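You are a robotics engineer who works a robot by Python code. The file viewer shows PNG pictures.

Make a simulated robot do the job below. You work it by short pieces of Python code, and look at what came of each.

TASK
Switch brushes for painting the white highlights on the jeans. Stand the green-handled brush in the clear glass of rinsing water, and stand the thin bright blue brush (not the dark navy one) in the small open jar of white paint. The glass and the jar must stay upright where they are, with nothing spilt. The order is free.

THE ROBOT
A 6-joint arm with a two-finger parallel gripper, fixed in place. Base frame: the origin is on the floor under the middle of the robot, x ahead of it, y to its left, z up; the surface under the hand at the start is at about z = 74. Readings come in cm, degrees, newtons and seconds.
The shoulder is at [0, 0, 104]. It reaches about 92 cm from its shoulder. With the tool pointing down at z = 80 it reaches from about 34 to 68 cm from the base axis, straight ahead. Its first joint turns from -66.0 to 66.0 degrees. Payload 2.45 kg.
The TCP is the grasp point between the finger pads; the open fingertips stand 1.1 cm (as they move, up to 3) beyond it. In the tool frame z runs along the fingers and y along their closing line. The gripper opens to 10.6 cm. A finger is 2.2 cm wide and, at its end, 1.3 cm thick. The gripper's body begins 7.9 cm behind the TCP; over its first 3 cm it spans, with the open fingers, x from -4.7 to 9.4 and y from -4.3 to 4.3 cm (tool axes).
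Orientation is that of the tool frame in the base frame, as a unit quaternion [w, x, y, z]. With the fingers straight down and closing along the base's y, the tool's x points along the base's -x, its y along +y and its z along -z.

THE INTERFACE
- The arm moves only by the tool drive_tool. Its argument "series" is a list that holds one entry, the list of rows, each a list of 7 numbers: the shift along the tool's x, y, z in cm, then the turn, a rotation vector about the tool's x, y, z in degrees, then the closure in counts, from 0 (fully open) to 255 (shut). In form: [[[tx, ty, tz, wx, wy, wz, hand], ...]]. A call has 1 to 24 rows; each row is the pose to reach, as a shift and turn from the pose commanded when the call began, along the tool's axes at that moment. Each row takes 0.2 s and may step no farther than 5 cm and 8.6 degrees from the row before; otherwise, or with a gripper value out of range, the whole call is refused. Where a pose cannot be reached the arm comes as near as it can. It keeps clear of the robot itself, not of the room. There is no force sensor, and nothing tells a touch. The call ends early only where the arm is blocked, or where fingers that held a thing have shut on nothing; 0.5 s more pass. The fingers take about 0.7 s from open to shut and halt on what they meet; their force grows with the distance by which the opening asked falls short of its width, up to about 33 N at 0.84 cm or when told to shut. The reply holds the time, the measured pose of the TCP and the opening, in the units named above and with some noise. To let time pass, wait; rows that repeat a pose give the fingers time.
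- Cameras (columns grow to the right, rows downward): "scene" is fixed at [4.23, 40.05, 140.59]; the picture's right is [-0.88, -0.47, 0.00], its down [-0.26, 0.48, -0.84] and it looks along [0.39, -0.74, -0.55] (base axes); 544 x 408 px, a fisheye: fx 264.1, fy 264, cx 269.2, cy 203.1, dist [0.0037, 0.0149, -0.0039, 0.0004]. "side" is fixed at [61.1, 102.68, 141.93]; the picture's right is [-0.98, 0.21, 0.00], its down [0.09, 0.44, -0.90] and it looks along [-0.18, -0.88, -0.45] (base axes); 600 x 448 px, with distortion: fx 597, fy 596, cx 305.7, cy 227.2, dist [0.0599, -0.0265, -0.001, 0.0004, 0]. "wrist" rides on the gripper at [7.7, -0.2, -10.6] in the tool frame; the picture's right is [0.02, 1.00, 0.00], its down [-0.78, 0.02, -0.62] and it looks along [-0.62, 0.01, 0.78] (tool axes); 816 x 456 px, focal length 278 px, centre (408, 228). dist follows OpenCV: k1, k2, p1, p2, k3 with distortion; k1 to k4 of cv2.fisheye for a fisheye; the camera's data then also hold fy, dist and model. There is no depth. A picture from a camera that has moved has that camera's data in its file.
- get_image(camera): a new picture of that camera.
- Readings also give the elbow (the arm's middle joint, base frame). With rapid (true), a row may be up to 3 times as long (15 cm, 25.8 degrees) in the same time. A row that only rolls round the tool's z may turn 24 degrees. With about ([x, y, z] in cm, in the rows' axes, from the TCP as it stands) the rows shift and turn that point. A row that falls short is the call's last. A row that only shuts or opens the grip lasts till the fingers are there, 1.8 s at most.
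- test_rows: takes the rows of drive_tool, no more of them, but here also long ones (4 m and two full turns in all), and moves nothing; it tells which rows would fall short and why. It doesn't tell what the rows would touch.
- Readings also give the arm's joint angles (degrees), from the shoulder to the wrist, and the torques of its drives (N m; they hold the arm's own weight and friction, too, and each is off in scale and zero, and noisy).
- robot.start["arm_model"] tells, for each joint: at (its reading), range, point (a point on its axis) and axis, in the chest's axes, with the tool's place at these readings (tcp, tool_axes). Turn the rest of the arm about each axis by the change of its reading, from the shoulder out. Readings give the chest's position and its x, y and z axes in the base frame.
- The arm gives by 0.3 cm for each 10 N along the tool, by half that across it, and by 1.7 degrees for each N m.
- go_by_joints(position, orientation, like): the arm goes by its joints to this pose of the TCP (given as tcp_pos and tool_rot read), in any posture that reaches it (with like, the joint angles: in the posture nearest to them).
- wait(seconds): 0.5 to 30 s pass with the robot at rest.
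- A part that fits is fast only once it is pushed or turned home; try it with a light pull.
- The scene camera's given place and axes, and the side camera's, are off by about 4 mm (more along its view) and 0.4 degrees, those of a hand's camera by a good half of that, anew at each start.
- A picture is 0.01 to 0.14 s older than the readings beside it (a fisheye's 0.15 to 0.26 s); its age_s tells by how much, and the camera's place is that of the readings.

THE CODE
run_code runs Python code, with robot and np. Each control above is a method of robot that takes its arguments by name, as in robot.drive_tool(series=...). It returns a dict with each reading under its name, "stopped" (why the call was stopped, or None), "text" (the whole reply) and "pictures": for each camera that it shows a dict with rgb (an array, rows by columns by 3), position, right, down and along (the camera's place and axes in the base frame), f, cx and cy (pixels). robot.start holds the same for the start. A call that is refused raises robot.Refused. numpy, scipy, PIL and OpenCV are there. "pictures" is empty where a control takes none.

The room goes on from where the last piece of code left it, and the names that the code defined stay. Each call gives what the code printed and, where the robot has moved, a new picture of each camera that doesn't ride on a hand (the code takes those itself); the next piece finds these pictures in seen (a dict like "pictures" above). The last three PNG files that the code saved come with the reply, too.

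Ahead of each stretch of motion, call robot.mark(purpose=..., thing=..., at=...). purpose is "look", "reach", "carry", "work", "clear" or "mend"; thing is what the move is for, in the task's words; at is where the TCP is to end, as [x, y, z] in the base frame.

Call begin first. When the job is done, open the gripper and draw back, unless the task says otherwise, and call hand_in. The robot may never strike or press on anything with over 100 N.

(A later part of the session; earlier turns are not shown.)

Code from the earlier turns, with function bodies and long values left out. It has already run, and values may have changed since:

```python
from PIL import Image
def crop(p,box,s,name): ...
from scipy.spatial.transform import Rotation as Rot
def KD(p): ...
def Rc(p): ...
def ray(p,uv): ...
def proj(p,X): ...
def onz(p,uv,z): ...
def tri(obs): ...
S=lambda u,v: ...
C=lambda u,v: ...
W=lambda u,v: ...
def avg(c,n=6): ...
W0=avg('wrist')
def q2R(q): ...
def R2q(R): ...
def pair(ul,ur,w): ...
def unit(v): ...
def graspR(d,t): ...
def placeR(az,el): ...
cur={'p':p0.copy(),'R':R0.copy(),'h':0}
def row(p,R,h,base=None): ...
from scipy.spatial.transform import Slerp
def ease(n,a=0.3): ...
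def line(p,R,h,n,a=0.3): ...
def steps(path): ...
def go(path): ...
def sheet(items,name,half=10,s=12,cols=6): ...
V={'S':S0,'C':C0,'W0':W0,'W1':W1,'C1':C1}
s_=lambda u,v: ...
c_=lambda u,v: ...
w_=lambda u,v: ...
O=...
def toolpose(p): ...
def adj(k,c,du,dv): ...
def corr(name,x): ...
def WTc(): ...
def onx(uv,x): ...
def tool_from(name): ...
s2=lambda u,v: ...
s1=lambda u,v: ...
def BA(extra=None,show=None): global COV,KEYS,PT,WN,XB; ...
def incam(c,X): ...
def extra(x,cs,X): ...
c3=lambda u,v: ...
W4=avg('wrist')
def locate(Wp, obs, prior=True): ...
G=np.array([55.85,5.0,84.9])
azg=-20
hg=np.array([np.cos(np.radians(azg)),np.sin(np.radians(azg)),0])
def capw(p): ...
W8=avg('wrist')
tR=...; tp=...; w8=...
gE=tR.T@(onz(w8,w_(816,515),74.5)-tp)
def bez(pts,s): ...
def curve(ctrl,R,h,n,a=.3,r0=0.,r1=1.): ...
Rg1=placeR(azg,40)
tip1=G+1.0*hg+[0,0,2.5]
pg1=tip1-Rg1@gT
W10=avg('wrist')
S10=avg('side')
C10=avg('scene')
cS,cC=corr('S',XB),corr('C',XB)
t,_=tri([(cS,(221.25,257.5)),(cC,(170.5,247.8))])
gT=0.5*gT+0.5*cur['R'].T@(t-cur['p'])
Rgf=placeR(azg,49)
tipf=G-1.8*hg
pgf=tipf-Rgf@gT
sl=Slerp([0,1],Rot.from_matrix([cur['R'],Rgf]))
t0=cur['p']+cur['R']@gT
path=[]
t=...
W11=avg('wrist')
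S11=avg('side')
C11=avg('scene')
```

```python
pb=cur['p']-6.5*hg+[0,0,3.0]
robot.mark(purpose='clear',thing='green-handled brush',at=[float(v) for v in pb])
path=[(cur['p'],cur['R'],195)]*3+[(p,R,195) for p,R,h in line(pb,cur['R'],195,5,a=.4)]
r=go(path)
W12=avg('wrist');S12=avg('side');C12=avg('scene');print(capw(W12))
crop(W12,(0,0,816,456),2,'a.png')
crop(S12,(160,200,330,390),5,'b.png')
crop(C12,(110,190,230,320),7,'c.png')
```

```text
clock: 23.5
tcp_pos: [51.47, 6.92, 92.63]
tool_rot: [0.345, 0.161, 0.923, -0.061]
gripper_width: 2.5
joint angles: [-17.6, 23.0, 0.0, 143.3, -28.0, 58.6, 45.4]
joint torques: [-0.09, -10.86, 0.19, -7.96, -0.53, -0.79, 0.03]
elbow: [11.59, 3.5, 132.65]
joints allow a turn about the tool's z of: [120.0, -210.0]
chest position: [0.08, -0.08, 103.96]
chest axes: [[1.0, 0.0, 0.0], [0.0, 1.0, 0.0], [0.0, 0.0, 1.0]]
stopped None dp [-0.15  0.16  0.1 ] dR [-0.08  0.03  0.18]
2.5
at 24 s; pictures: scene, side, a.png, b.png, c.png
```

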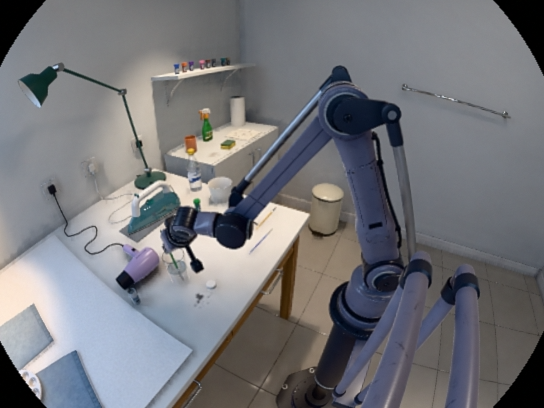

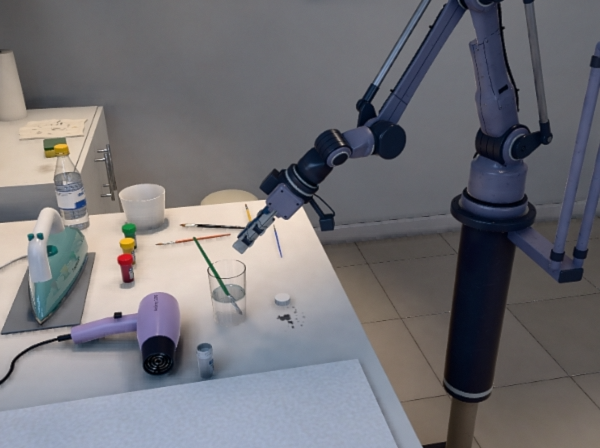

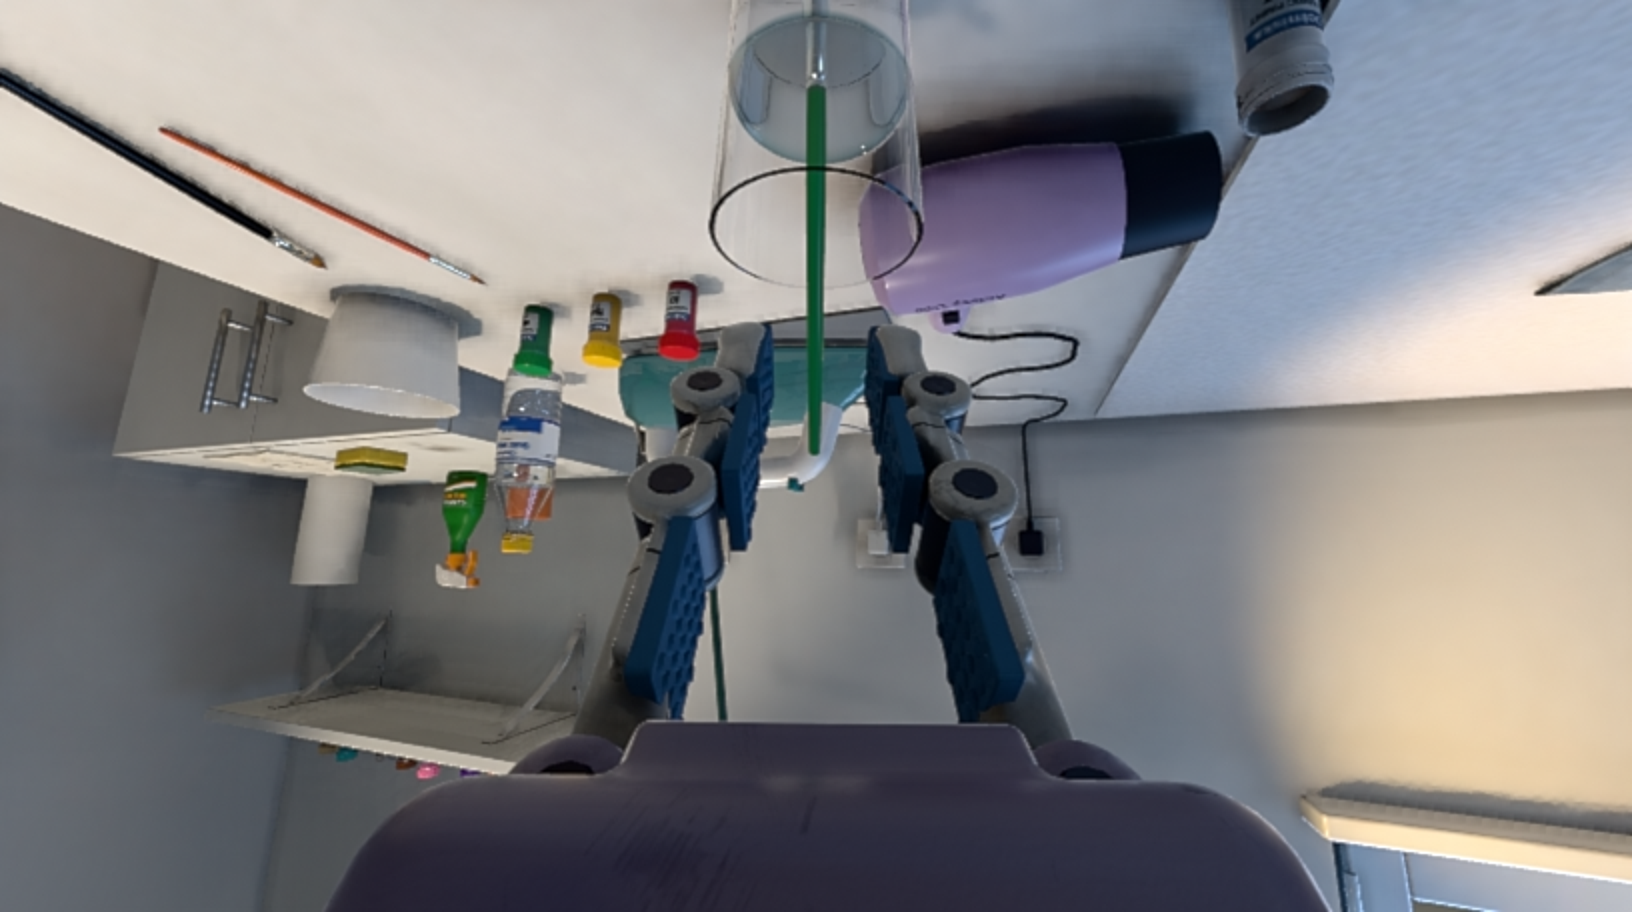

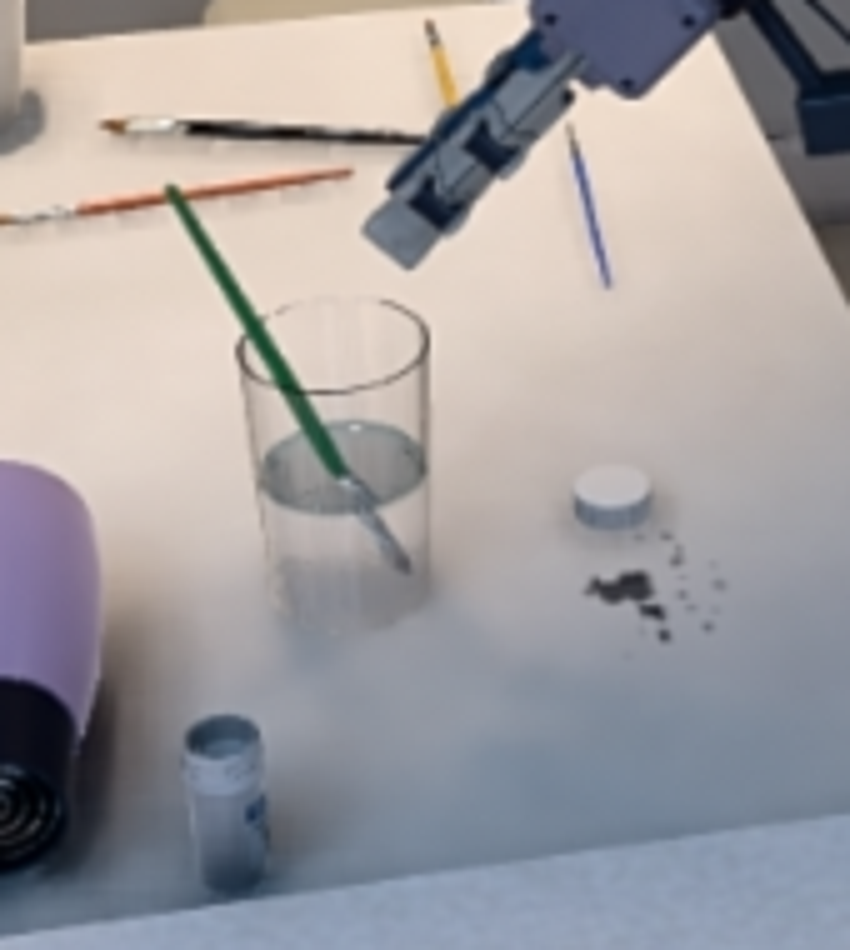

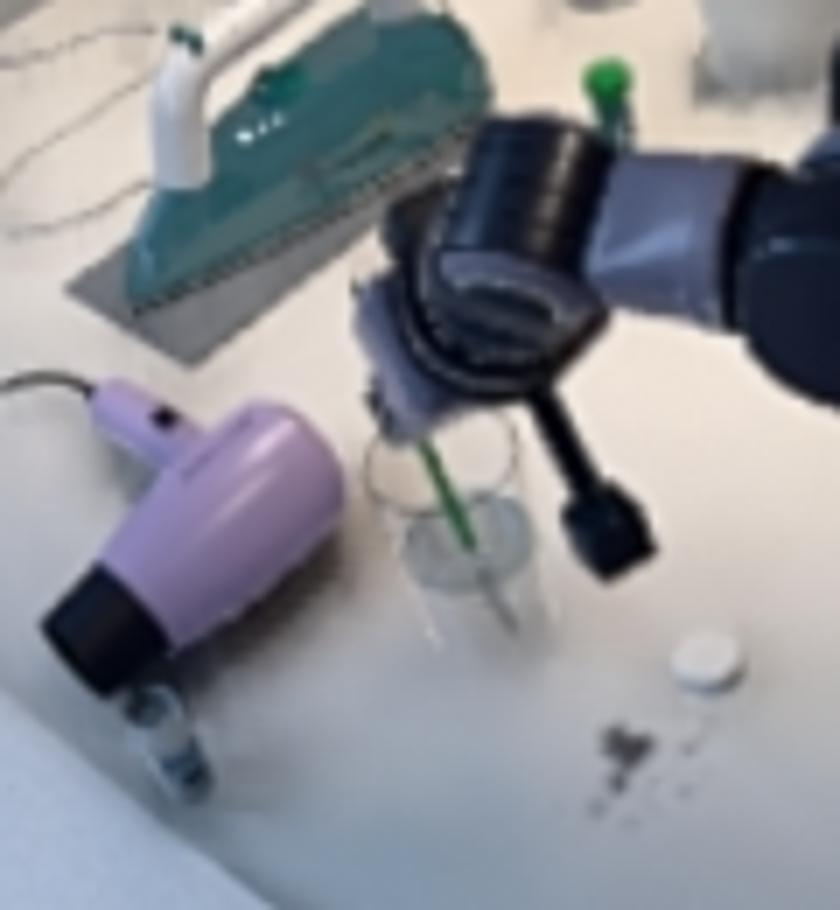

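```python
V.update(W12=W12,S12=S12,C12=C12)
O['r_end']['W12']=w_(160,129);O['r_tip']['W12']=w_(487,284);O['k_tip']['W12']=w_(327,268);O['k_fer']['W12']=w_(272,236);O['r_fer']['W12']=w_(430,258)
O['jar']['W12']=w_(1287,110);O['jar']['C12']=(110+146/7-.5,190+703/7-.5)
O['g_top']={'W12':w_(814,454),'S12':(160+170/5-.5,200+186/5-.5)}
O['g_fer2']={'W12':w_(816,86),'S12':(160+341/5-.5,200+475/5-.5),'C12':(110+471/7-.5,190+548/7-.5)}
BA(extra,show=['b_end','b_tip','r_end','r_tip','k_tip','jar','g_top','g_fer2','glass'])
from PIL import ImageDraw
def overlay(p,c,box,s,curves):
    im=Image.fromarray(p['rgb']).crop(box);im=im.resize((im.width*s,im.height*s),Image.BICUBIC);d=ImageDraw.Draw(im)
    for X in curves:
        for u in (proj(c,X)+.5-np.array(box[:2]))*s: d.ellipse([u[0]-1,u[1]-1,u[0]+1,u[1]+1],fill=(255,0,0))
    return im
def circ(c,r,n=24): a=np.linspace(0,2*np.pi,n,endpoint=False);return np.array(c)+r*np.c_[np.cos(a),np.sin(a),0*a]
def hcat(ims,name):
    o=Image.new('RGB',(sum(i.width for i in ims),max(i.height for i in ims)));x=0
    for i in ims:o.paste(i,(x,0));x+=i.width
    o.save(name)
J=PT['jar'];cv=[circ(J,1.25),circ([J[0],J[1],74],1.25)]
cS,cC=corr('S',XB),corr('C',XB)
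hcat([overlay(W12,corr('W12',XB),(605,0,680,80),8,cv),overlay(S12,cS,(190,336,222,386),13,cv),overlay(C12,cC,(120,280,146,310),20,cv),overlay(W0,corr('W0',XB),(399,188,424,225),16,cv)],'a.png')
bd=unit((PT['b_tip']-PT['b_end'])*[1,1,0]);TB=22;Rb=graspR(bd,TB)
bp=PT['b_tip']-bd*10.3;bp[2]=73.97
pbg=bp-Rb@np.array([-1.1,0,2.88]);print(pbg)
pre=pbg-Rb[:,2]*2.5
path=curve([cur['p']+[-8,-6,3],pre-Rb[:,2]*11,pre],Rb,212,21,a=.25,r1=.95)
print(steps(path).max(0))
for p,R,h in path:
    wc=p-22.6*R[:,2];t=p+R@[0,0,3];print(p,'tips',t,round(np.linalg.norm((t-G)[:2]),1),'wrist r',round(np.hypot(*wc[:2]),1),round(wc[2],1),'cam',p+R@[9.4,0,-9])
print(robot.test_rows(series=[[row(*w) for w in path]])['text'])
```

```text
cost 37.17388702954102 130
[[-0.03  0.16  0.2  -0.07 -0.    0.29]
 [ 0.1   0.26  0.63 -0.22  0.13 -0.08]
 [-0.02  0.19  0.07 -0.24 -0.08 -0.03]
 [ 0.02  0.03 -0.01 -0.05  0.07 -0.02]
 [-0.01 -0.01 -0.01  0.01 -0.16 -0.03]
 [-0.04  0.06 -0.03 -0.   -0.   -0.01]
 [-0.   -0.02  0.04  0.03  0.02  0.01]
 [ 0.02  0.    0.02 -0.07  0.02  0.04]]
[0.1  0.12 0.12 0.14 0.1  0.11]
b_end [ 42.13 -15.86  74.24] [0.13 0.11 0.16] {'S': [-0.3, -0.0], 'C': [-1.1, 0.5], 'W0': [-0.3, -0.2], 'W1': [0.4, -0.1], 'W2': [-0.1, 0.1], 'W3': [-0.2, 0.0]}
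b_tip [ 41.13 -33.49  74.29] [0.14 0.17 0.2 ] {'S': [-0.3, -0.4], 'C': [0.7, -0.5], 'W0': [0.2, 0.0], 'W1': [-0.1, -0.1]}
r_end [ 52.43 -29.97  74.25] [0.15 0.14 0.16] {'S': [0.0, 0.2], 'C': [0.6, 0.4], 'W0': [-0.6, -0.2], 'W1': [0.3, 0.2], 'W2': [0.2, -0.1], 'W3': [-0.0, 0.0], 'W12': [0.1, -0.6]}
r_tip [ 70.35 -28.32  74.34] [0.2  0.16 0.17] {'S': [0.3, 0.1], 'C': [-0.2, -0.2], 'W0': [0.2, 0.1], 'W1': [-0.0, 0.1], 'W12': [-0.1, 0.1]}
k_tip [ 64.53 -37.72  74.47] [0.19 0.18 0.18] {'S': [0.1, -0.1], 'C': [-0.1, 0.1], 'W0': [-0.1, -0.1], 'W1': [-0.1, -0.0], 'W12': [0.2, 0.1]}
glass [55.84  4.9  84.85] [0.15 0.19 0.18] {'S': [0.1, 0.1], 'C': [-0.0, -0.2]}
jar [61.34 20.78 79.7 ] [0.16 0.13 0.15] {'S': [-0.3, -0.3], 'W0': [0.0, 0.1], 'W12': [0.0, -0.0], 'C12': [0.2, 0.6]}
g_top [61.27  3.2  91.36] [0.16 0.12 0.13] {'W12': [0.0, -0.1], 'S12': [-0.0, -0.1]}
g_fer2 [55.89  4.93 79.  ] [0.16 0.12 0.16] {'W12': [-0.0, 0.1], 'S12': [0.4, 0.5], 'C12': [0.1, -0.2]}
[ 41.71 -23.14  77.05]
[2.39 7.56]
[51.36  6.57 92.62] tips [53.2   5.91 90.34] 2.8 wrist r 39.3 109.8 cam [39.07 10.79 93.36]
[50.85  6.13 92.79] tips [52.65  5.51 90.47] 3.2 wrist r 38.8 110.2 cam [38.42  9.87 93.78]
[50.1   5.4  93.01] tips [51.85  4.83 90.64] 4.0 wrist r 38.2 110.9 cam [37.52  8.41 94.39]
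[49.17  4.31 93.2 ] tips [50.83  3.79 90.76] 5.2 wrist r 37.5 111.6 cam [36.46  6.34 95.17]
[48.1   2.78 93.3 ] tips [49.65  2.32 90.78] 6.8 wrist r 36.9 112.3 cam [35.4   3.61 96.02]
[47.07  0.97 93.24] tips [48.5   0.55 90.63] 8.6 wrist r 36.5 112.9 cam [34.56  0.62 96.79]
[46.16 -0.99 93.  ] tips [47.45 -1.38 90.32] 10.5 wrist r 36.5 113.2 cam [34.01 -2.46 97.42]
[45.36 -3.05 92.59] tips [46.51 -3.43 89.85] 12.6 wrist r 36.7 113.3 cam [33.74 -5.56 97.9 ]
[44.65 -5.19 92.03] tips [45.66 -5.58 89.23] 14.7 wrist r 37.1 113.1 cam [33.73 -8.62 98.22]
[44.05 -7.36 91.31] tips [44.91 -7.77 88.46] 16.8 wrist r 37.8 112.7 cam [ 33.97 -11.6   98.37]
[43.53 -9.52 90.44] tips [44.24 -9.98 87.57] 18.9 wrist r 38.6 112.1 cam [ 34.43 -14.44  98.35]
[ 43.09 -11.65  89.43] tips [ 43.66 -12.17  86.54] 21.1 wrist r 39.5 111.3 cam [ 35.1  -17.09  98.14]
[ 42.73 -13.7   88.29] tips [ 43.17 -14.29  85.38] 23.1 wrist r 40.5 110.2 cam [ 35.93 -19.52  97.74]
[ 42.43 -15.64  87.02] tips [ 42.74 -16.32  84.12] 25.0 wrist r 41.4 108.9 cam [ 36.92 -21.67  97.14]
[ 42.2  -17.43  85.63] tips [ 42.39 -18.21  82.74] 26.8 wrist r 42.3 107.4 cam [ 38.02 -23.51  96.34]
[ 42.02 -19.03  84.12] tips [ 42.12 -19.92  81.25] 28.5 wrist r 43.1 105.7 cam [ 39.15 -25.01  95.31]
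[ 41.9  -20.33  82.61] tips [ 41.92 -21.31  79.77] 29.8 wrist r 43.7 104.0 cam [ 40.09 -26.11  94.12]
[ 41.83 -21.21  81.34] tips [ 41.81 -22.26  78.53] 30.7 wrist r 44.1 102.5 cam [ 40.8  -26.78  93.05]
[ 41.79 -21.76  80.35] tips [ 41.74 -22.86  77.56] 31.2 wrist r 44.3 101.4 cam [ 41.27 -27.18  92.17]
[ 41.77 -22.07  79.69] tips [ 41.71 -23.2   76.91] 31.5 wrist r 44.4 100.6 cam [ 41.47 -27.41  91.56]
[ 41.77 -22.21  79.37] tips [ 41.7  -23.33  76.59] 31.7 wrist r 44.4 100.3 cam [ 41.47 -27.54  91.24]
every row is in reach
at 24 s; pictures: scene, side, a.png
```

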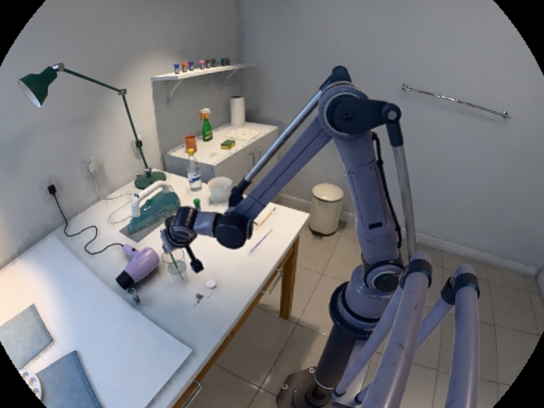

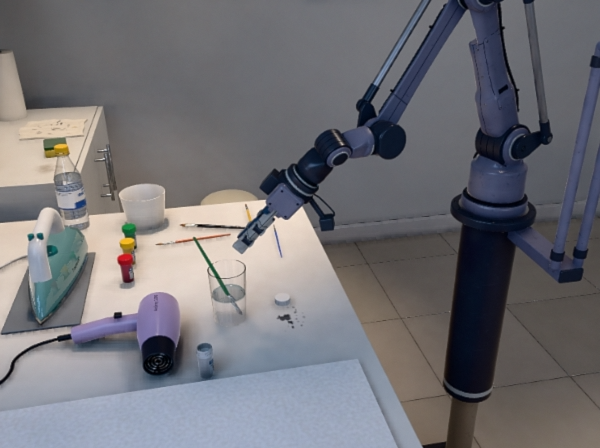

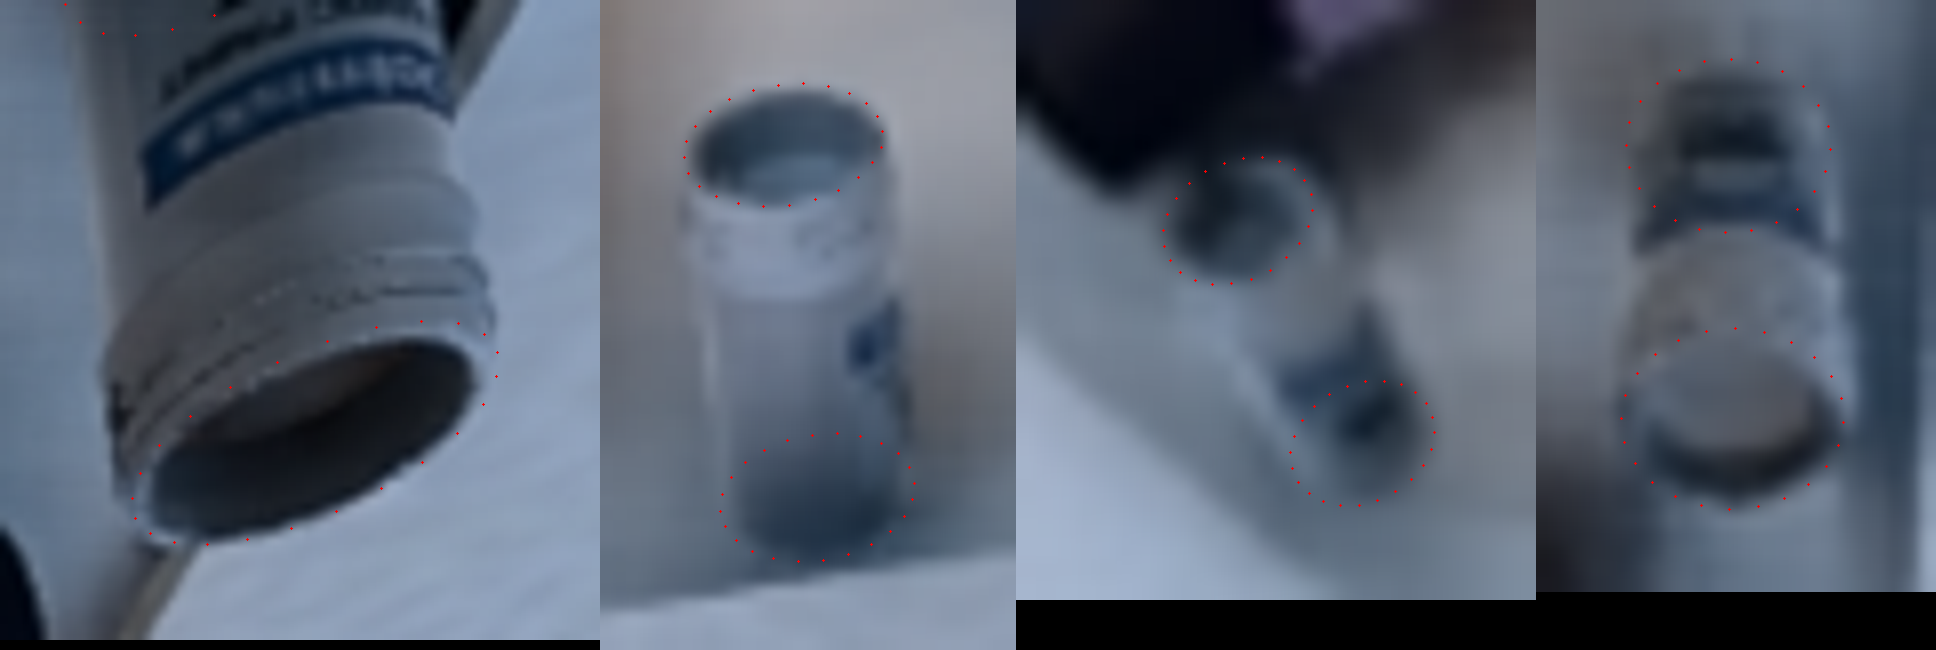

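```python
robot.mark(purpose='reach',thing='thin bright blue brush',at=[float(v) for v in pbg])
r=go(path)
W13=avg('wrist');S13=avg('side');C13=avg('scene');print(capw(W13))
crop(W13,(0,0,816,456),2,'a.png')
crop(W13,(340,140,480,270),9,'c.png')
crop(S13,(240,185,310,265),12,'b.png')
tp,tR=toolpose(W13);print(tp,cur['p'])
```

```text
clock: 28.1
tcp_pos: [41.45, -22.12, 79.64]
tool_rot: [-0.141, -0.673, 0.715, -0.13]
gripper_width: 1.87
joint angles: [18.1, 43.9, 0.0, 154.0, -21.5, 84.7, -103.6]
joint torques: [-0.03, -13.35, 0.1, -6.3, -0.47, -0.23, 0.05]
elbow: [20.55, -6.8, 126.45]
joints allow a turn about the tool's z of: [270.0, -60.0]
chest position: [0.08, -0.08, 103.96]
chest axes: [[1.0, 0.0, 0.0], [0.0, 1.0, 0.0], [0.0, 0.0, 1.0]]
stopped None dp [-0.32  0.09  0.27] dR [-0.09  0.23 -0.28]
None
[ 41.35 -22.31  79.63] [ 41.77 -22.21  79.37]
at 28 s; pictures: scene, side, a.png, c.png, b.png
```

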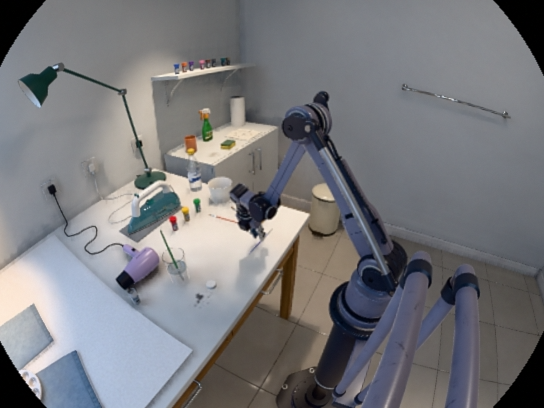

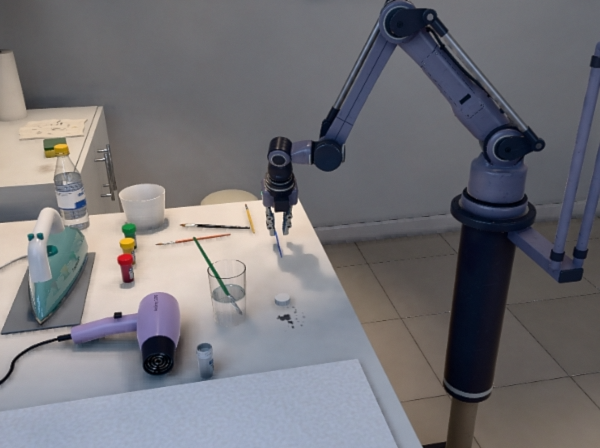

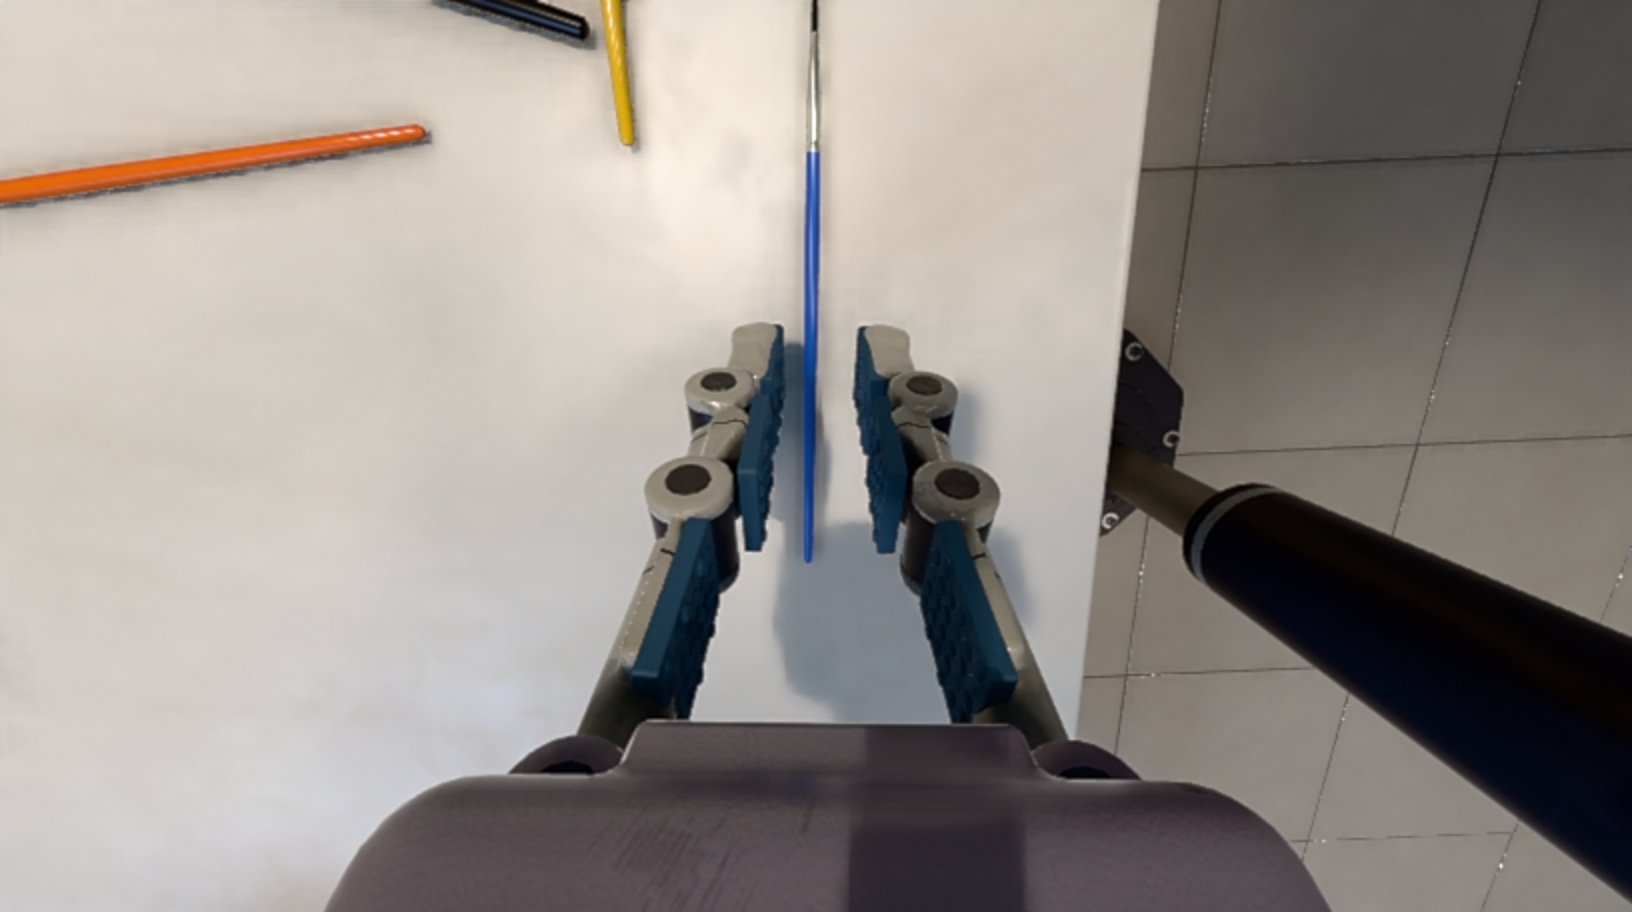

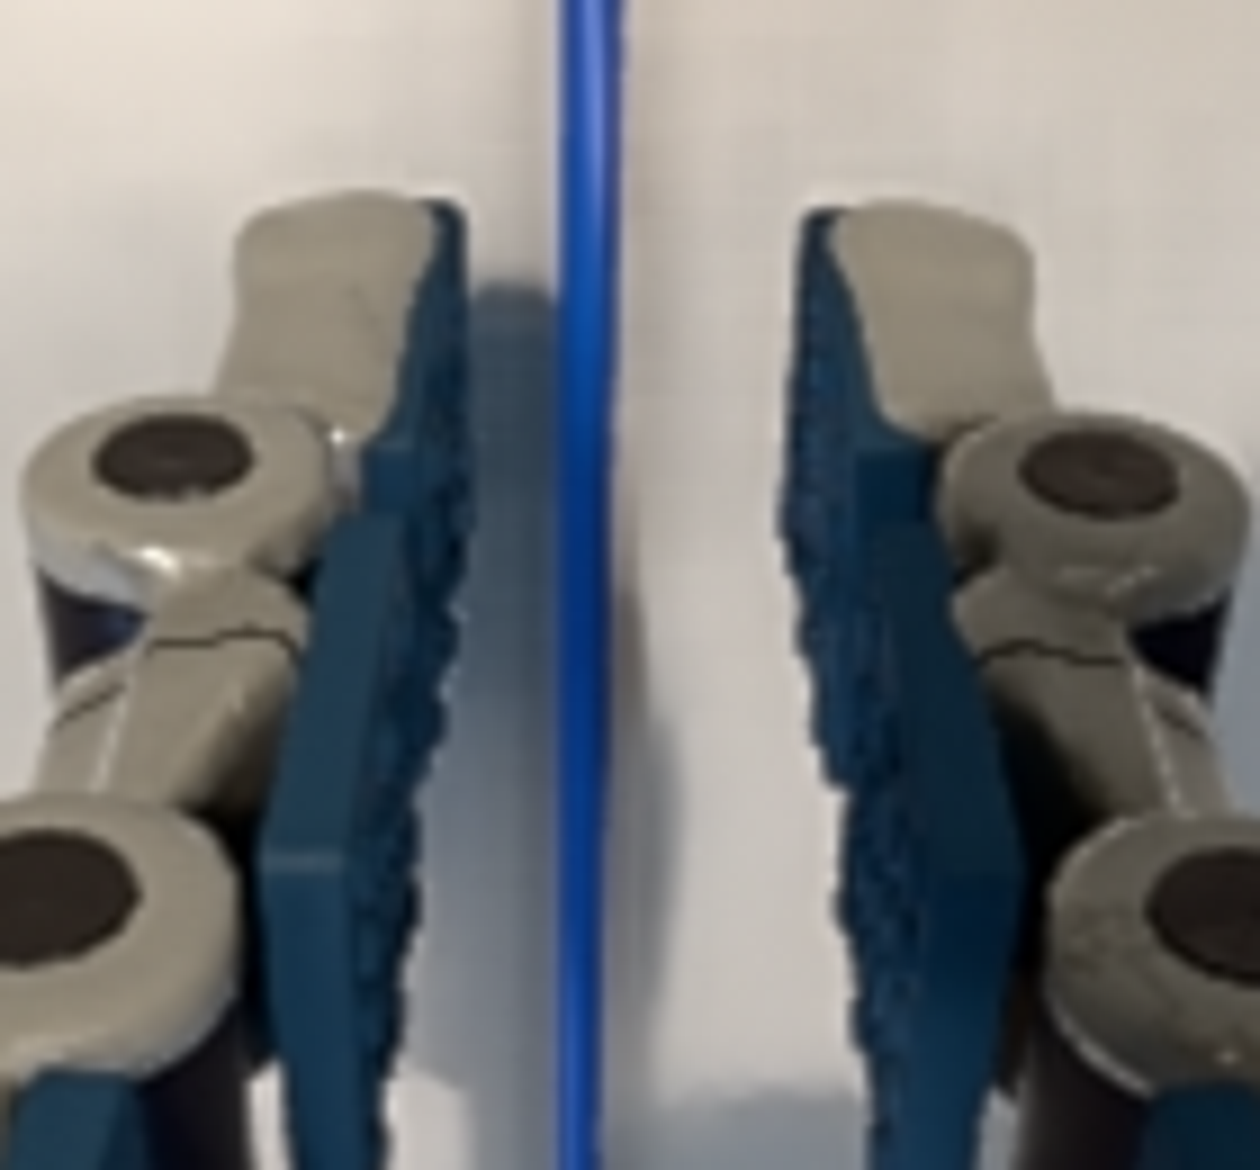

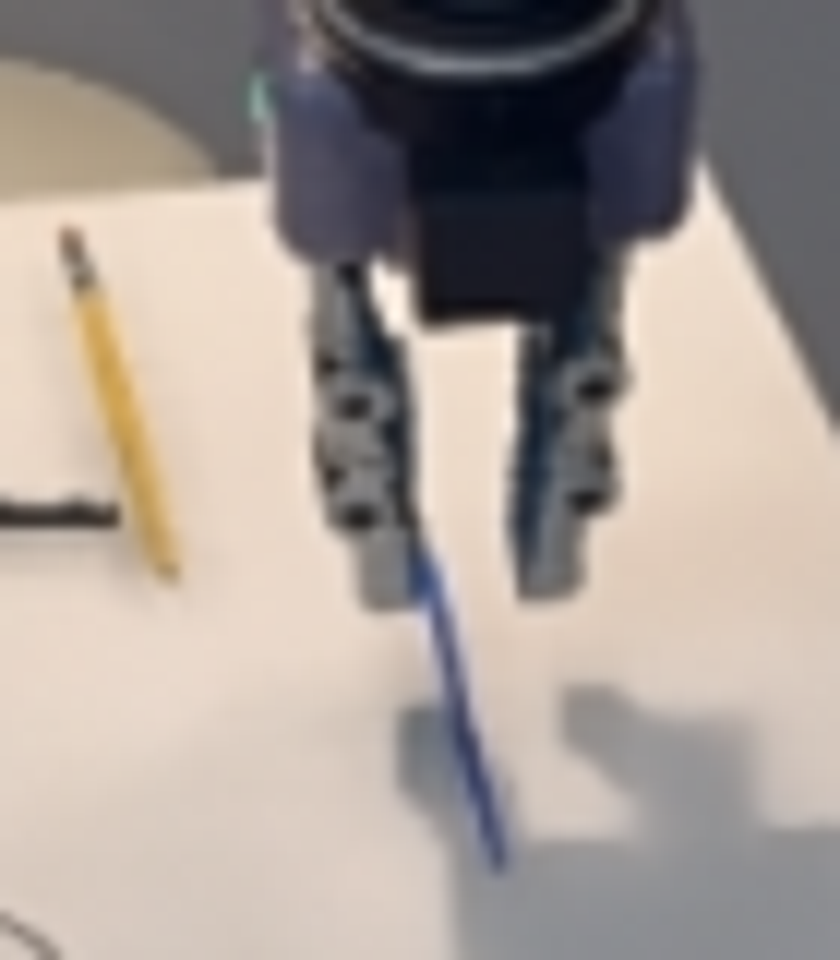

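```python
V.update(W13=W13,W4=W4,W8=W8)
for k,uv in {'b_end':w_(808,564),'r_end':w_(426,131),'y_end':w_(628.5,146),'bolt2':w_(1134,351),'bolt3':w_(1172,438),'bolt4':w_(1110,521)}.items():
    if k[:4]!='bolt': O[k]['W13']=uv
for k,uv in {'b_end':w_(1069,233),'r_end':w_(1254,737),'y_end':w_(1092,698),'bolt0':w_(650,30),'bolt2':w_(626,255),'bolt3':w_(511,232),'bolt4':w_(457,110)}.items(): O[k]['W4']=uv
for k,uv in {'b_end':w_(1053,235),'r_end':w_(1238,742.5),'y_end':w_(1076,702),'bolt0':w_(649,27),'bolt2':w_(624,252),'bolt3':w_(509,229),'bolt4':w_(455,105)}.items(): O[k]['W8']=uv
print({k:(proj(W13,PT[k])[0]+.5)*2 for k in ['bolt0','bolt2','bolt3','bolt4']})
BA(extra,show=['b_end','b_tip','r_end','y_end','jar'])
for n in ['W4','W8','W13']:
    tp,tR=tool_from(n);print(n,tp,'corners',[(tp+tR@[-1.1,y,2.88 if n!='W8' else 2.78])[2].round(2) for y in(-1.5,1.5)])
print([tR.T@(PT[k]-tp) for k in ['b_end','b_tip']],np.degrees(Rot.from_matrix(tR@Rb.T).as_rotvec()))
w13=corr('W13',XB)
for uv in [w_(813,152),c3(590,200),c3(583,700),w_(808,560)]: X=onz(w13,uv,74.25);print(X,tR.T@(X-tp))
```

```text
{'bolt0': array([1014.15,  527.51]), 'bolt2': array([1029.36,  357.97]), 'bolt3': array([1134.51,  356.23]), 'bolt4': array([1172.06,  443.82])}
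cost 42.250093784927834 164
[[-0.04  0.13  0.22 -0.07  0.01  0.3 ]
 [ 0.1   0.24  0.63 -0.21  0.16 -0.08]
 [-0.05  0.2   0.08 -0.23 -0.11 -0.03]
 [ 0.02  0.03 -0.02 -0.04  0.07 -0.02]
 [-0.01  0.03 -0.03  0.01 -0.16 -0.01]
 [-0.04  0.1  -0.05 -0.01 -0.    0.03]
 [-0.01  0.02  0.02  0.02  0.01  0.05]
 [ 0.01  0.    0.02 -0.07  0.01  0.03]
 [-0.01 -0.01  0.07  0.01 -0.   -0.03]
 [ 0.01 -0.06  0.06  0.07 -0.01 -0.09]
 [ 0.01 -0.04 -0.05 -0.07  0.01  0.01]]
[0.05 0.07 0.11 0.13 0.09 0.1 ]
b_end [ 42.1  -15.91  74.27] [0.06 0.05 0.14] {'S': [-0.3, -0.1], 'C': [-1.1, 0.5], 'W0': [-0.4, -0.2], 'W1': [0.5, -0.1], 'W2': [0.0, 0.0], 'W3': [-0.0, -0.0], 'W13': [-0.0, -0.2], 'W4': [-0.3, 0.1], 'W8': [-0.0, -0.1]}
b_tip [ 41.1  -33.55  74.3 ] [0.07 0.12 0.19] {'S': [-0.3, -0.4], 'C': [0.7, -0.5], 'W0': [0.2, 0.0], 'W1': [-0.1, -0.1]}
r_end [ 52.4  -30.04  74.26] [0.08 0.07 0.14] {'S': [0.0, 0.2], 'C': [0.6, 0.4], 'W0': [-0.6, -0.2], 'W1': [0.3, 0.2], 'W2': [0.2, -0.1], 'W3': [0.0, 0.0], 'W12': [0.1, -0.6], 'W13': [-0.1, 0.1], 'W4': [-0.1, -0.1], 'W8': [-0.1, 0.0]}
jar [61.33 20.73 79.72] [0.12 0.09 0.13] {'S': [-0.3, -0.3], 'W0': [0.1, 0.1], 'W12': [0.0, -0.1], 'C12': [0.2, 0.6]}
y_end [ 46.66 -29.43  74.33] [0.07 0.07 0.14] {'S': [-0.4, -0.0], 'C': [-0.6, 0.9], 'W0': [0.2, -0.5], 'W2': [-0.4, 0.3], 'W3': [-0.1, 0.0], 'W13': [0.1, 0.1], 'W4': [0.4, -0.1], 'W8': [0.1, 0.1]}
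W4 [ 36.39 -21.47  77.09] corners [np.float64(74.02), np.float64(74.01)]
W8 [ 36.88 -21.38  76.99] corners [np.float64(74.01), np.float64(74.0)]
W13 [ 41.45 -22.3   79.55] corners [np.float64(76.46), np.float64(76.46)]
[array([-7.94, -0.28,  2.45]), array([ 8.42, -0.31,  9.12])] [-0.31  0.04 -0.13]
[ 41.37 -29.09  74.25] [ 4.27 -0.31  7.47]
[ 41.63 -24.22  74.25] [-0.25 -0.29  5.62]
[ 41.84 -20.62  74.25] [-3.59 -0.29  4.25]
[ 42.1  -16.05  74.25] [-7.82 -0.28  2.51]
at 28 s; pictures: none, as the robot has not moved
```

```python
pt=cur['p']+Rb[:,1]*(-0.29)+Rb[:,2]*(2.45/np.cos(np.radians(TB)))+[0,0,-0.35];print(pt)
robot.mark(purpose='reach',thing='thin bright blue brush',at=[float(v) for v in pt])
path=line(pt,Rb,212,4,a=.45)
r=go(path+[(pt,Rb,212)]*2+[(pt,Rb,255)]*6)
W14=avg('wrist');S14=avg('side');C14=avg('scene');print(capw(W14))
crop(W14,(0,0,816,456),2,'a.png')
crop(W14,(340,140,480,270),9,'c.png')
crop(S14,(240,185,310,265),12,'b.png')
tp,tR=toolpose(W14);print(tp,cur['p'])
```

```text
[ 42.   -23.21  76.57]
clock: 31.0
tcp_pos: [41.78, -23.18, 76.96]
tool_rot: [-0.14, -0.675, 0.712, -0.133]
gripper_width: 0.44
joint angles: [19.1, 49.0, 0.0, 157.2, -21.5, 84.1, -104.7]
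joint torques: [0.1, -11.71, 0.26, -4.85, -0.04, -0.17, 0.06]
elbow: [22.13, -7.67, 124.47]
joints allow a turn about the tool's z of: [270.0, -60.0]
chest position: [0.07, -0.07, 103.96]
chest axes: [[1.0, 0.0, 0.0001], [0.0, 1.0, -0.0001], [-0.0001, 0.0001, 1.0]]
stopped None dp [-0.22  0.03  0.39] dR [-0.27 -0.01  0.18]
None
[ 41.61 -23.23  76.98] [ 42.   -23.21  76.57]
at 31 s; pictures: scene, side, a.png, c.png, b.png
```

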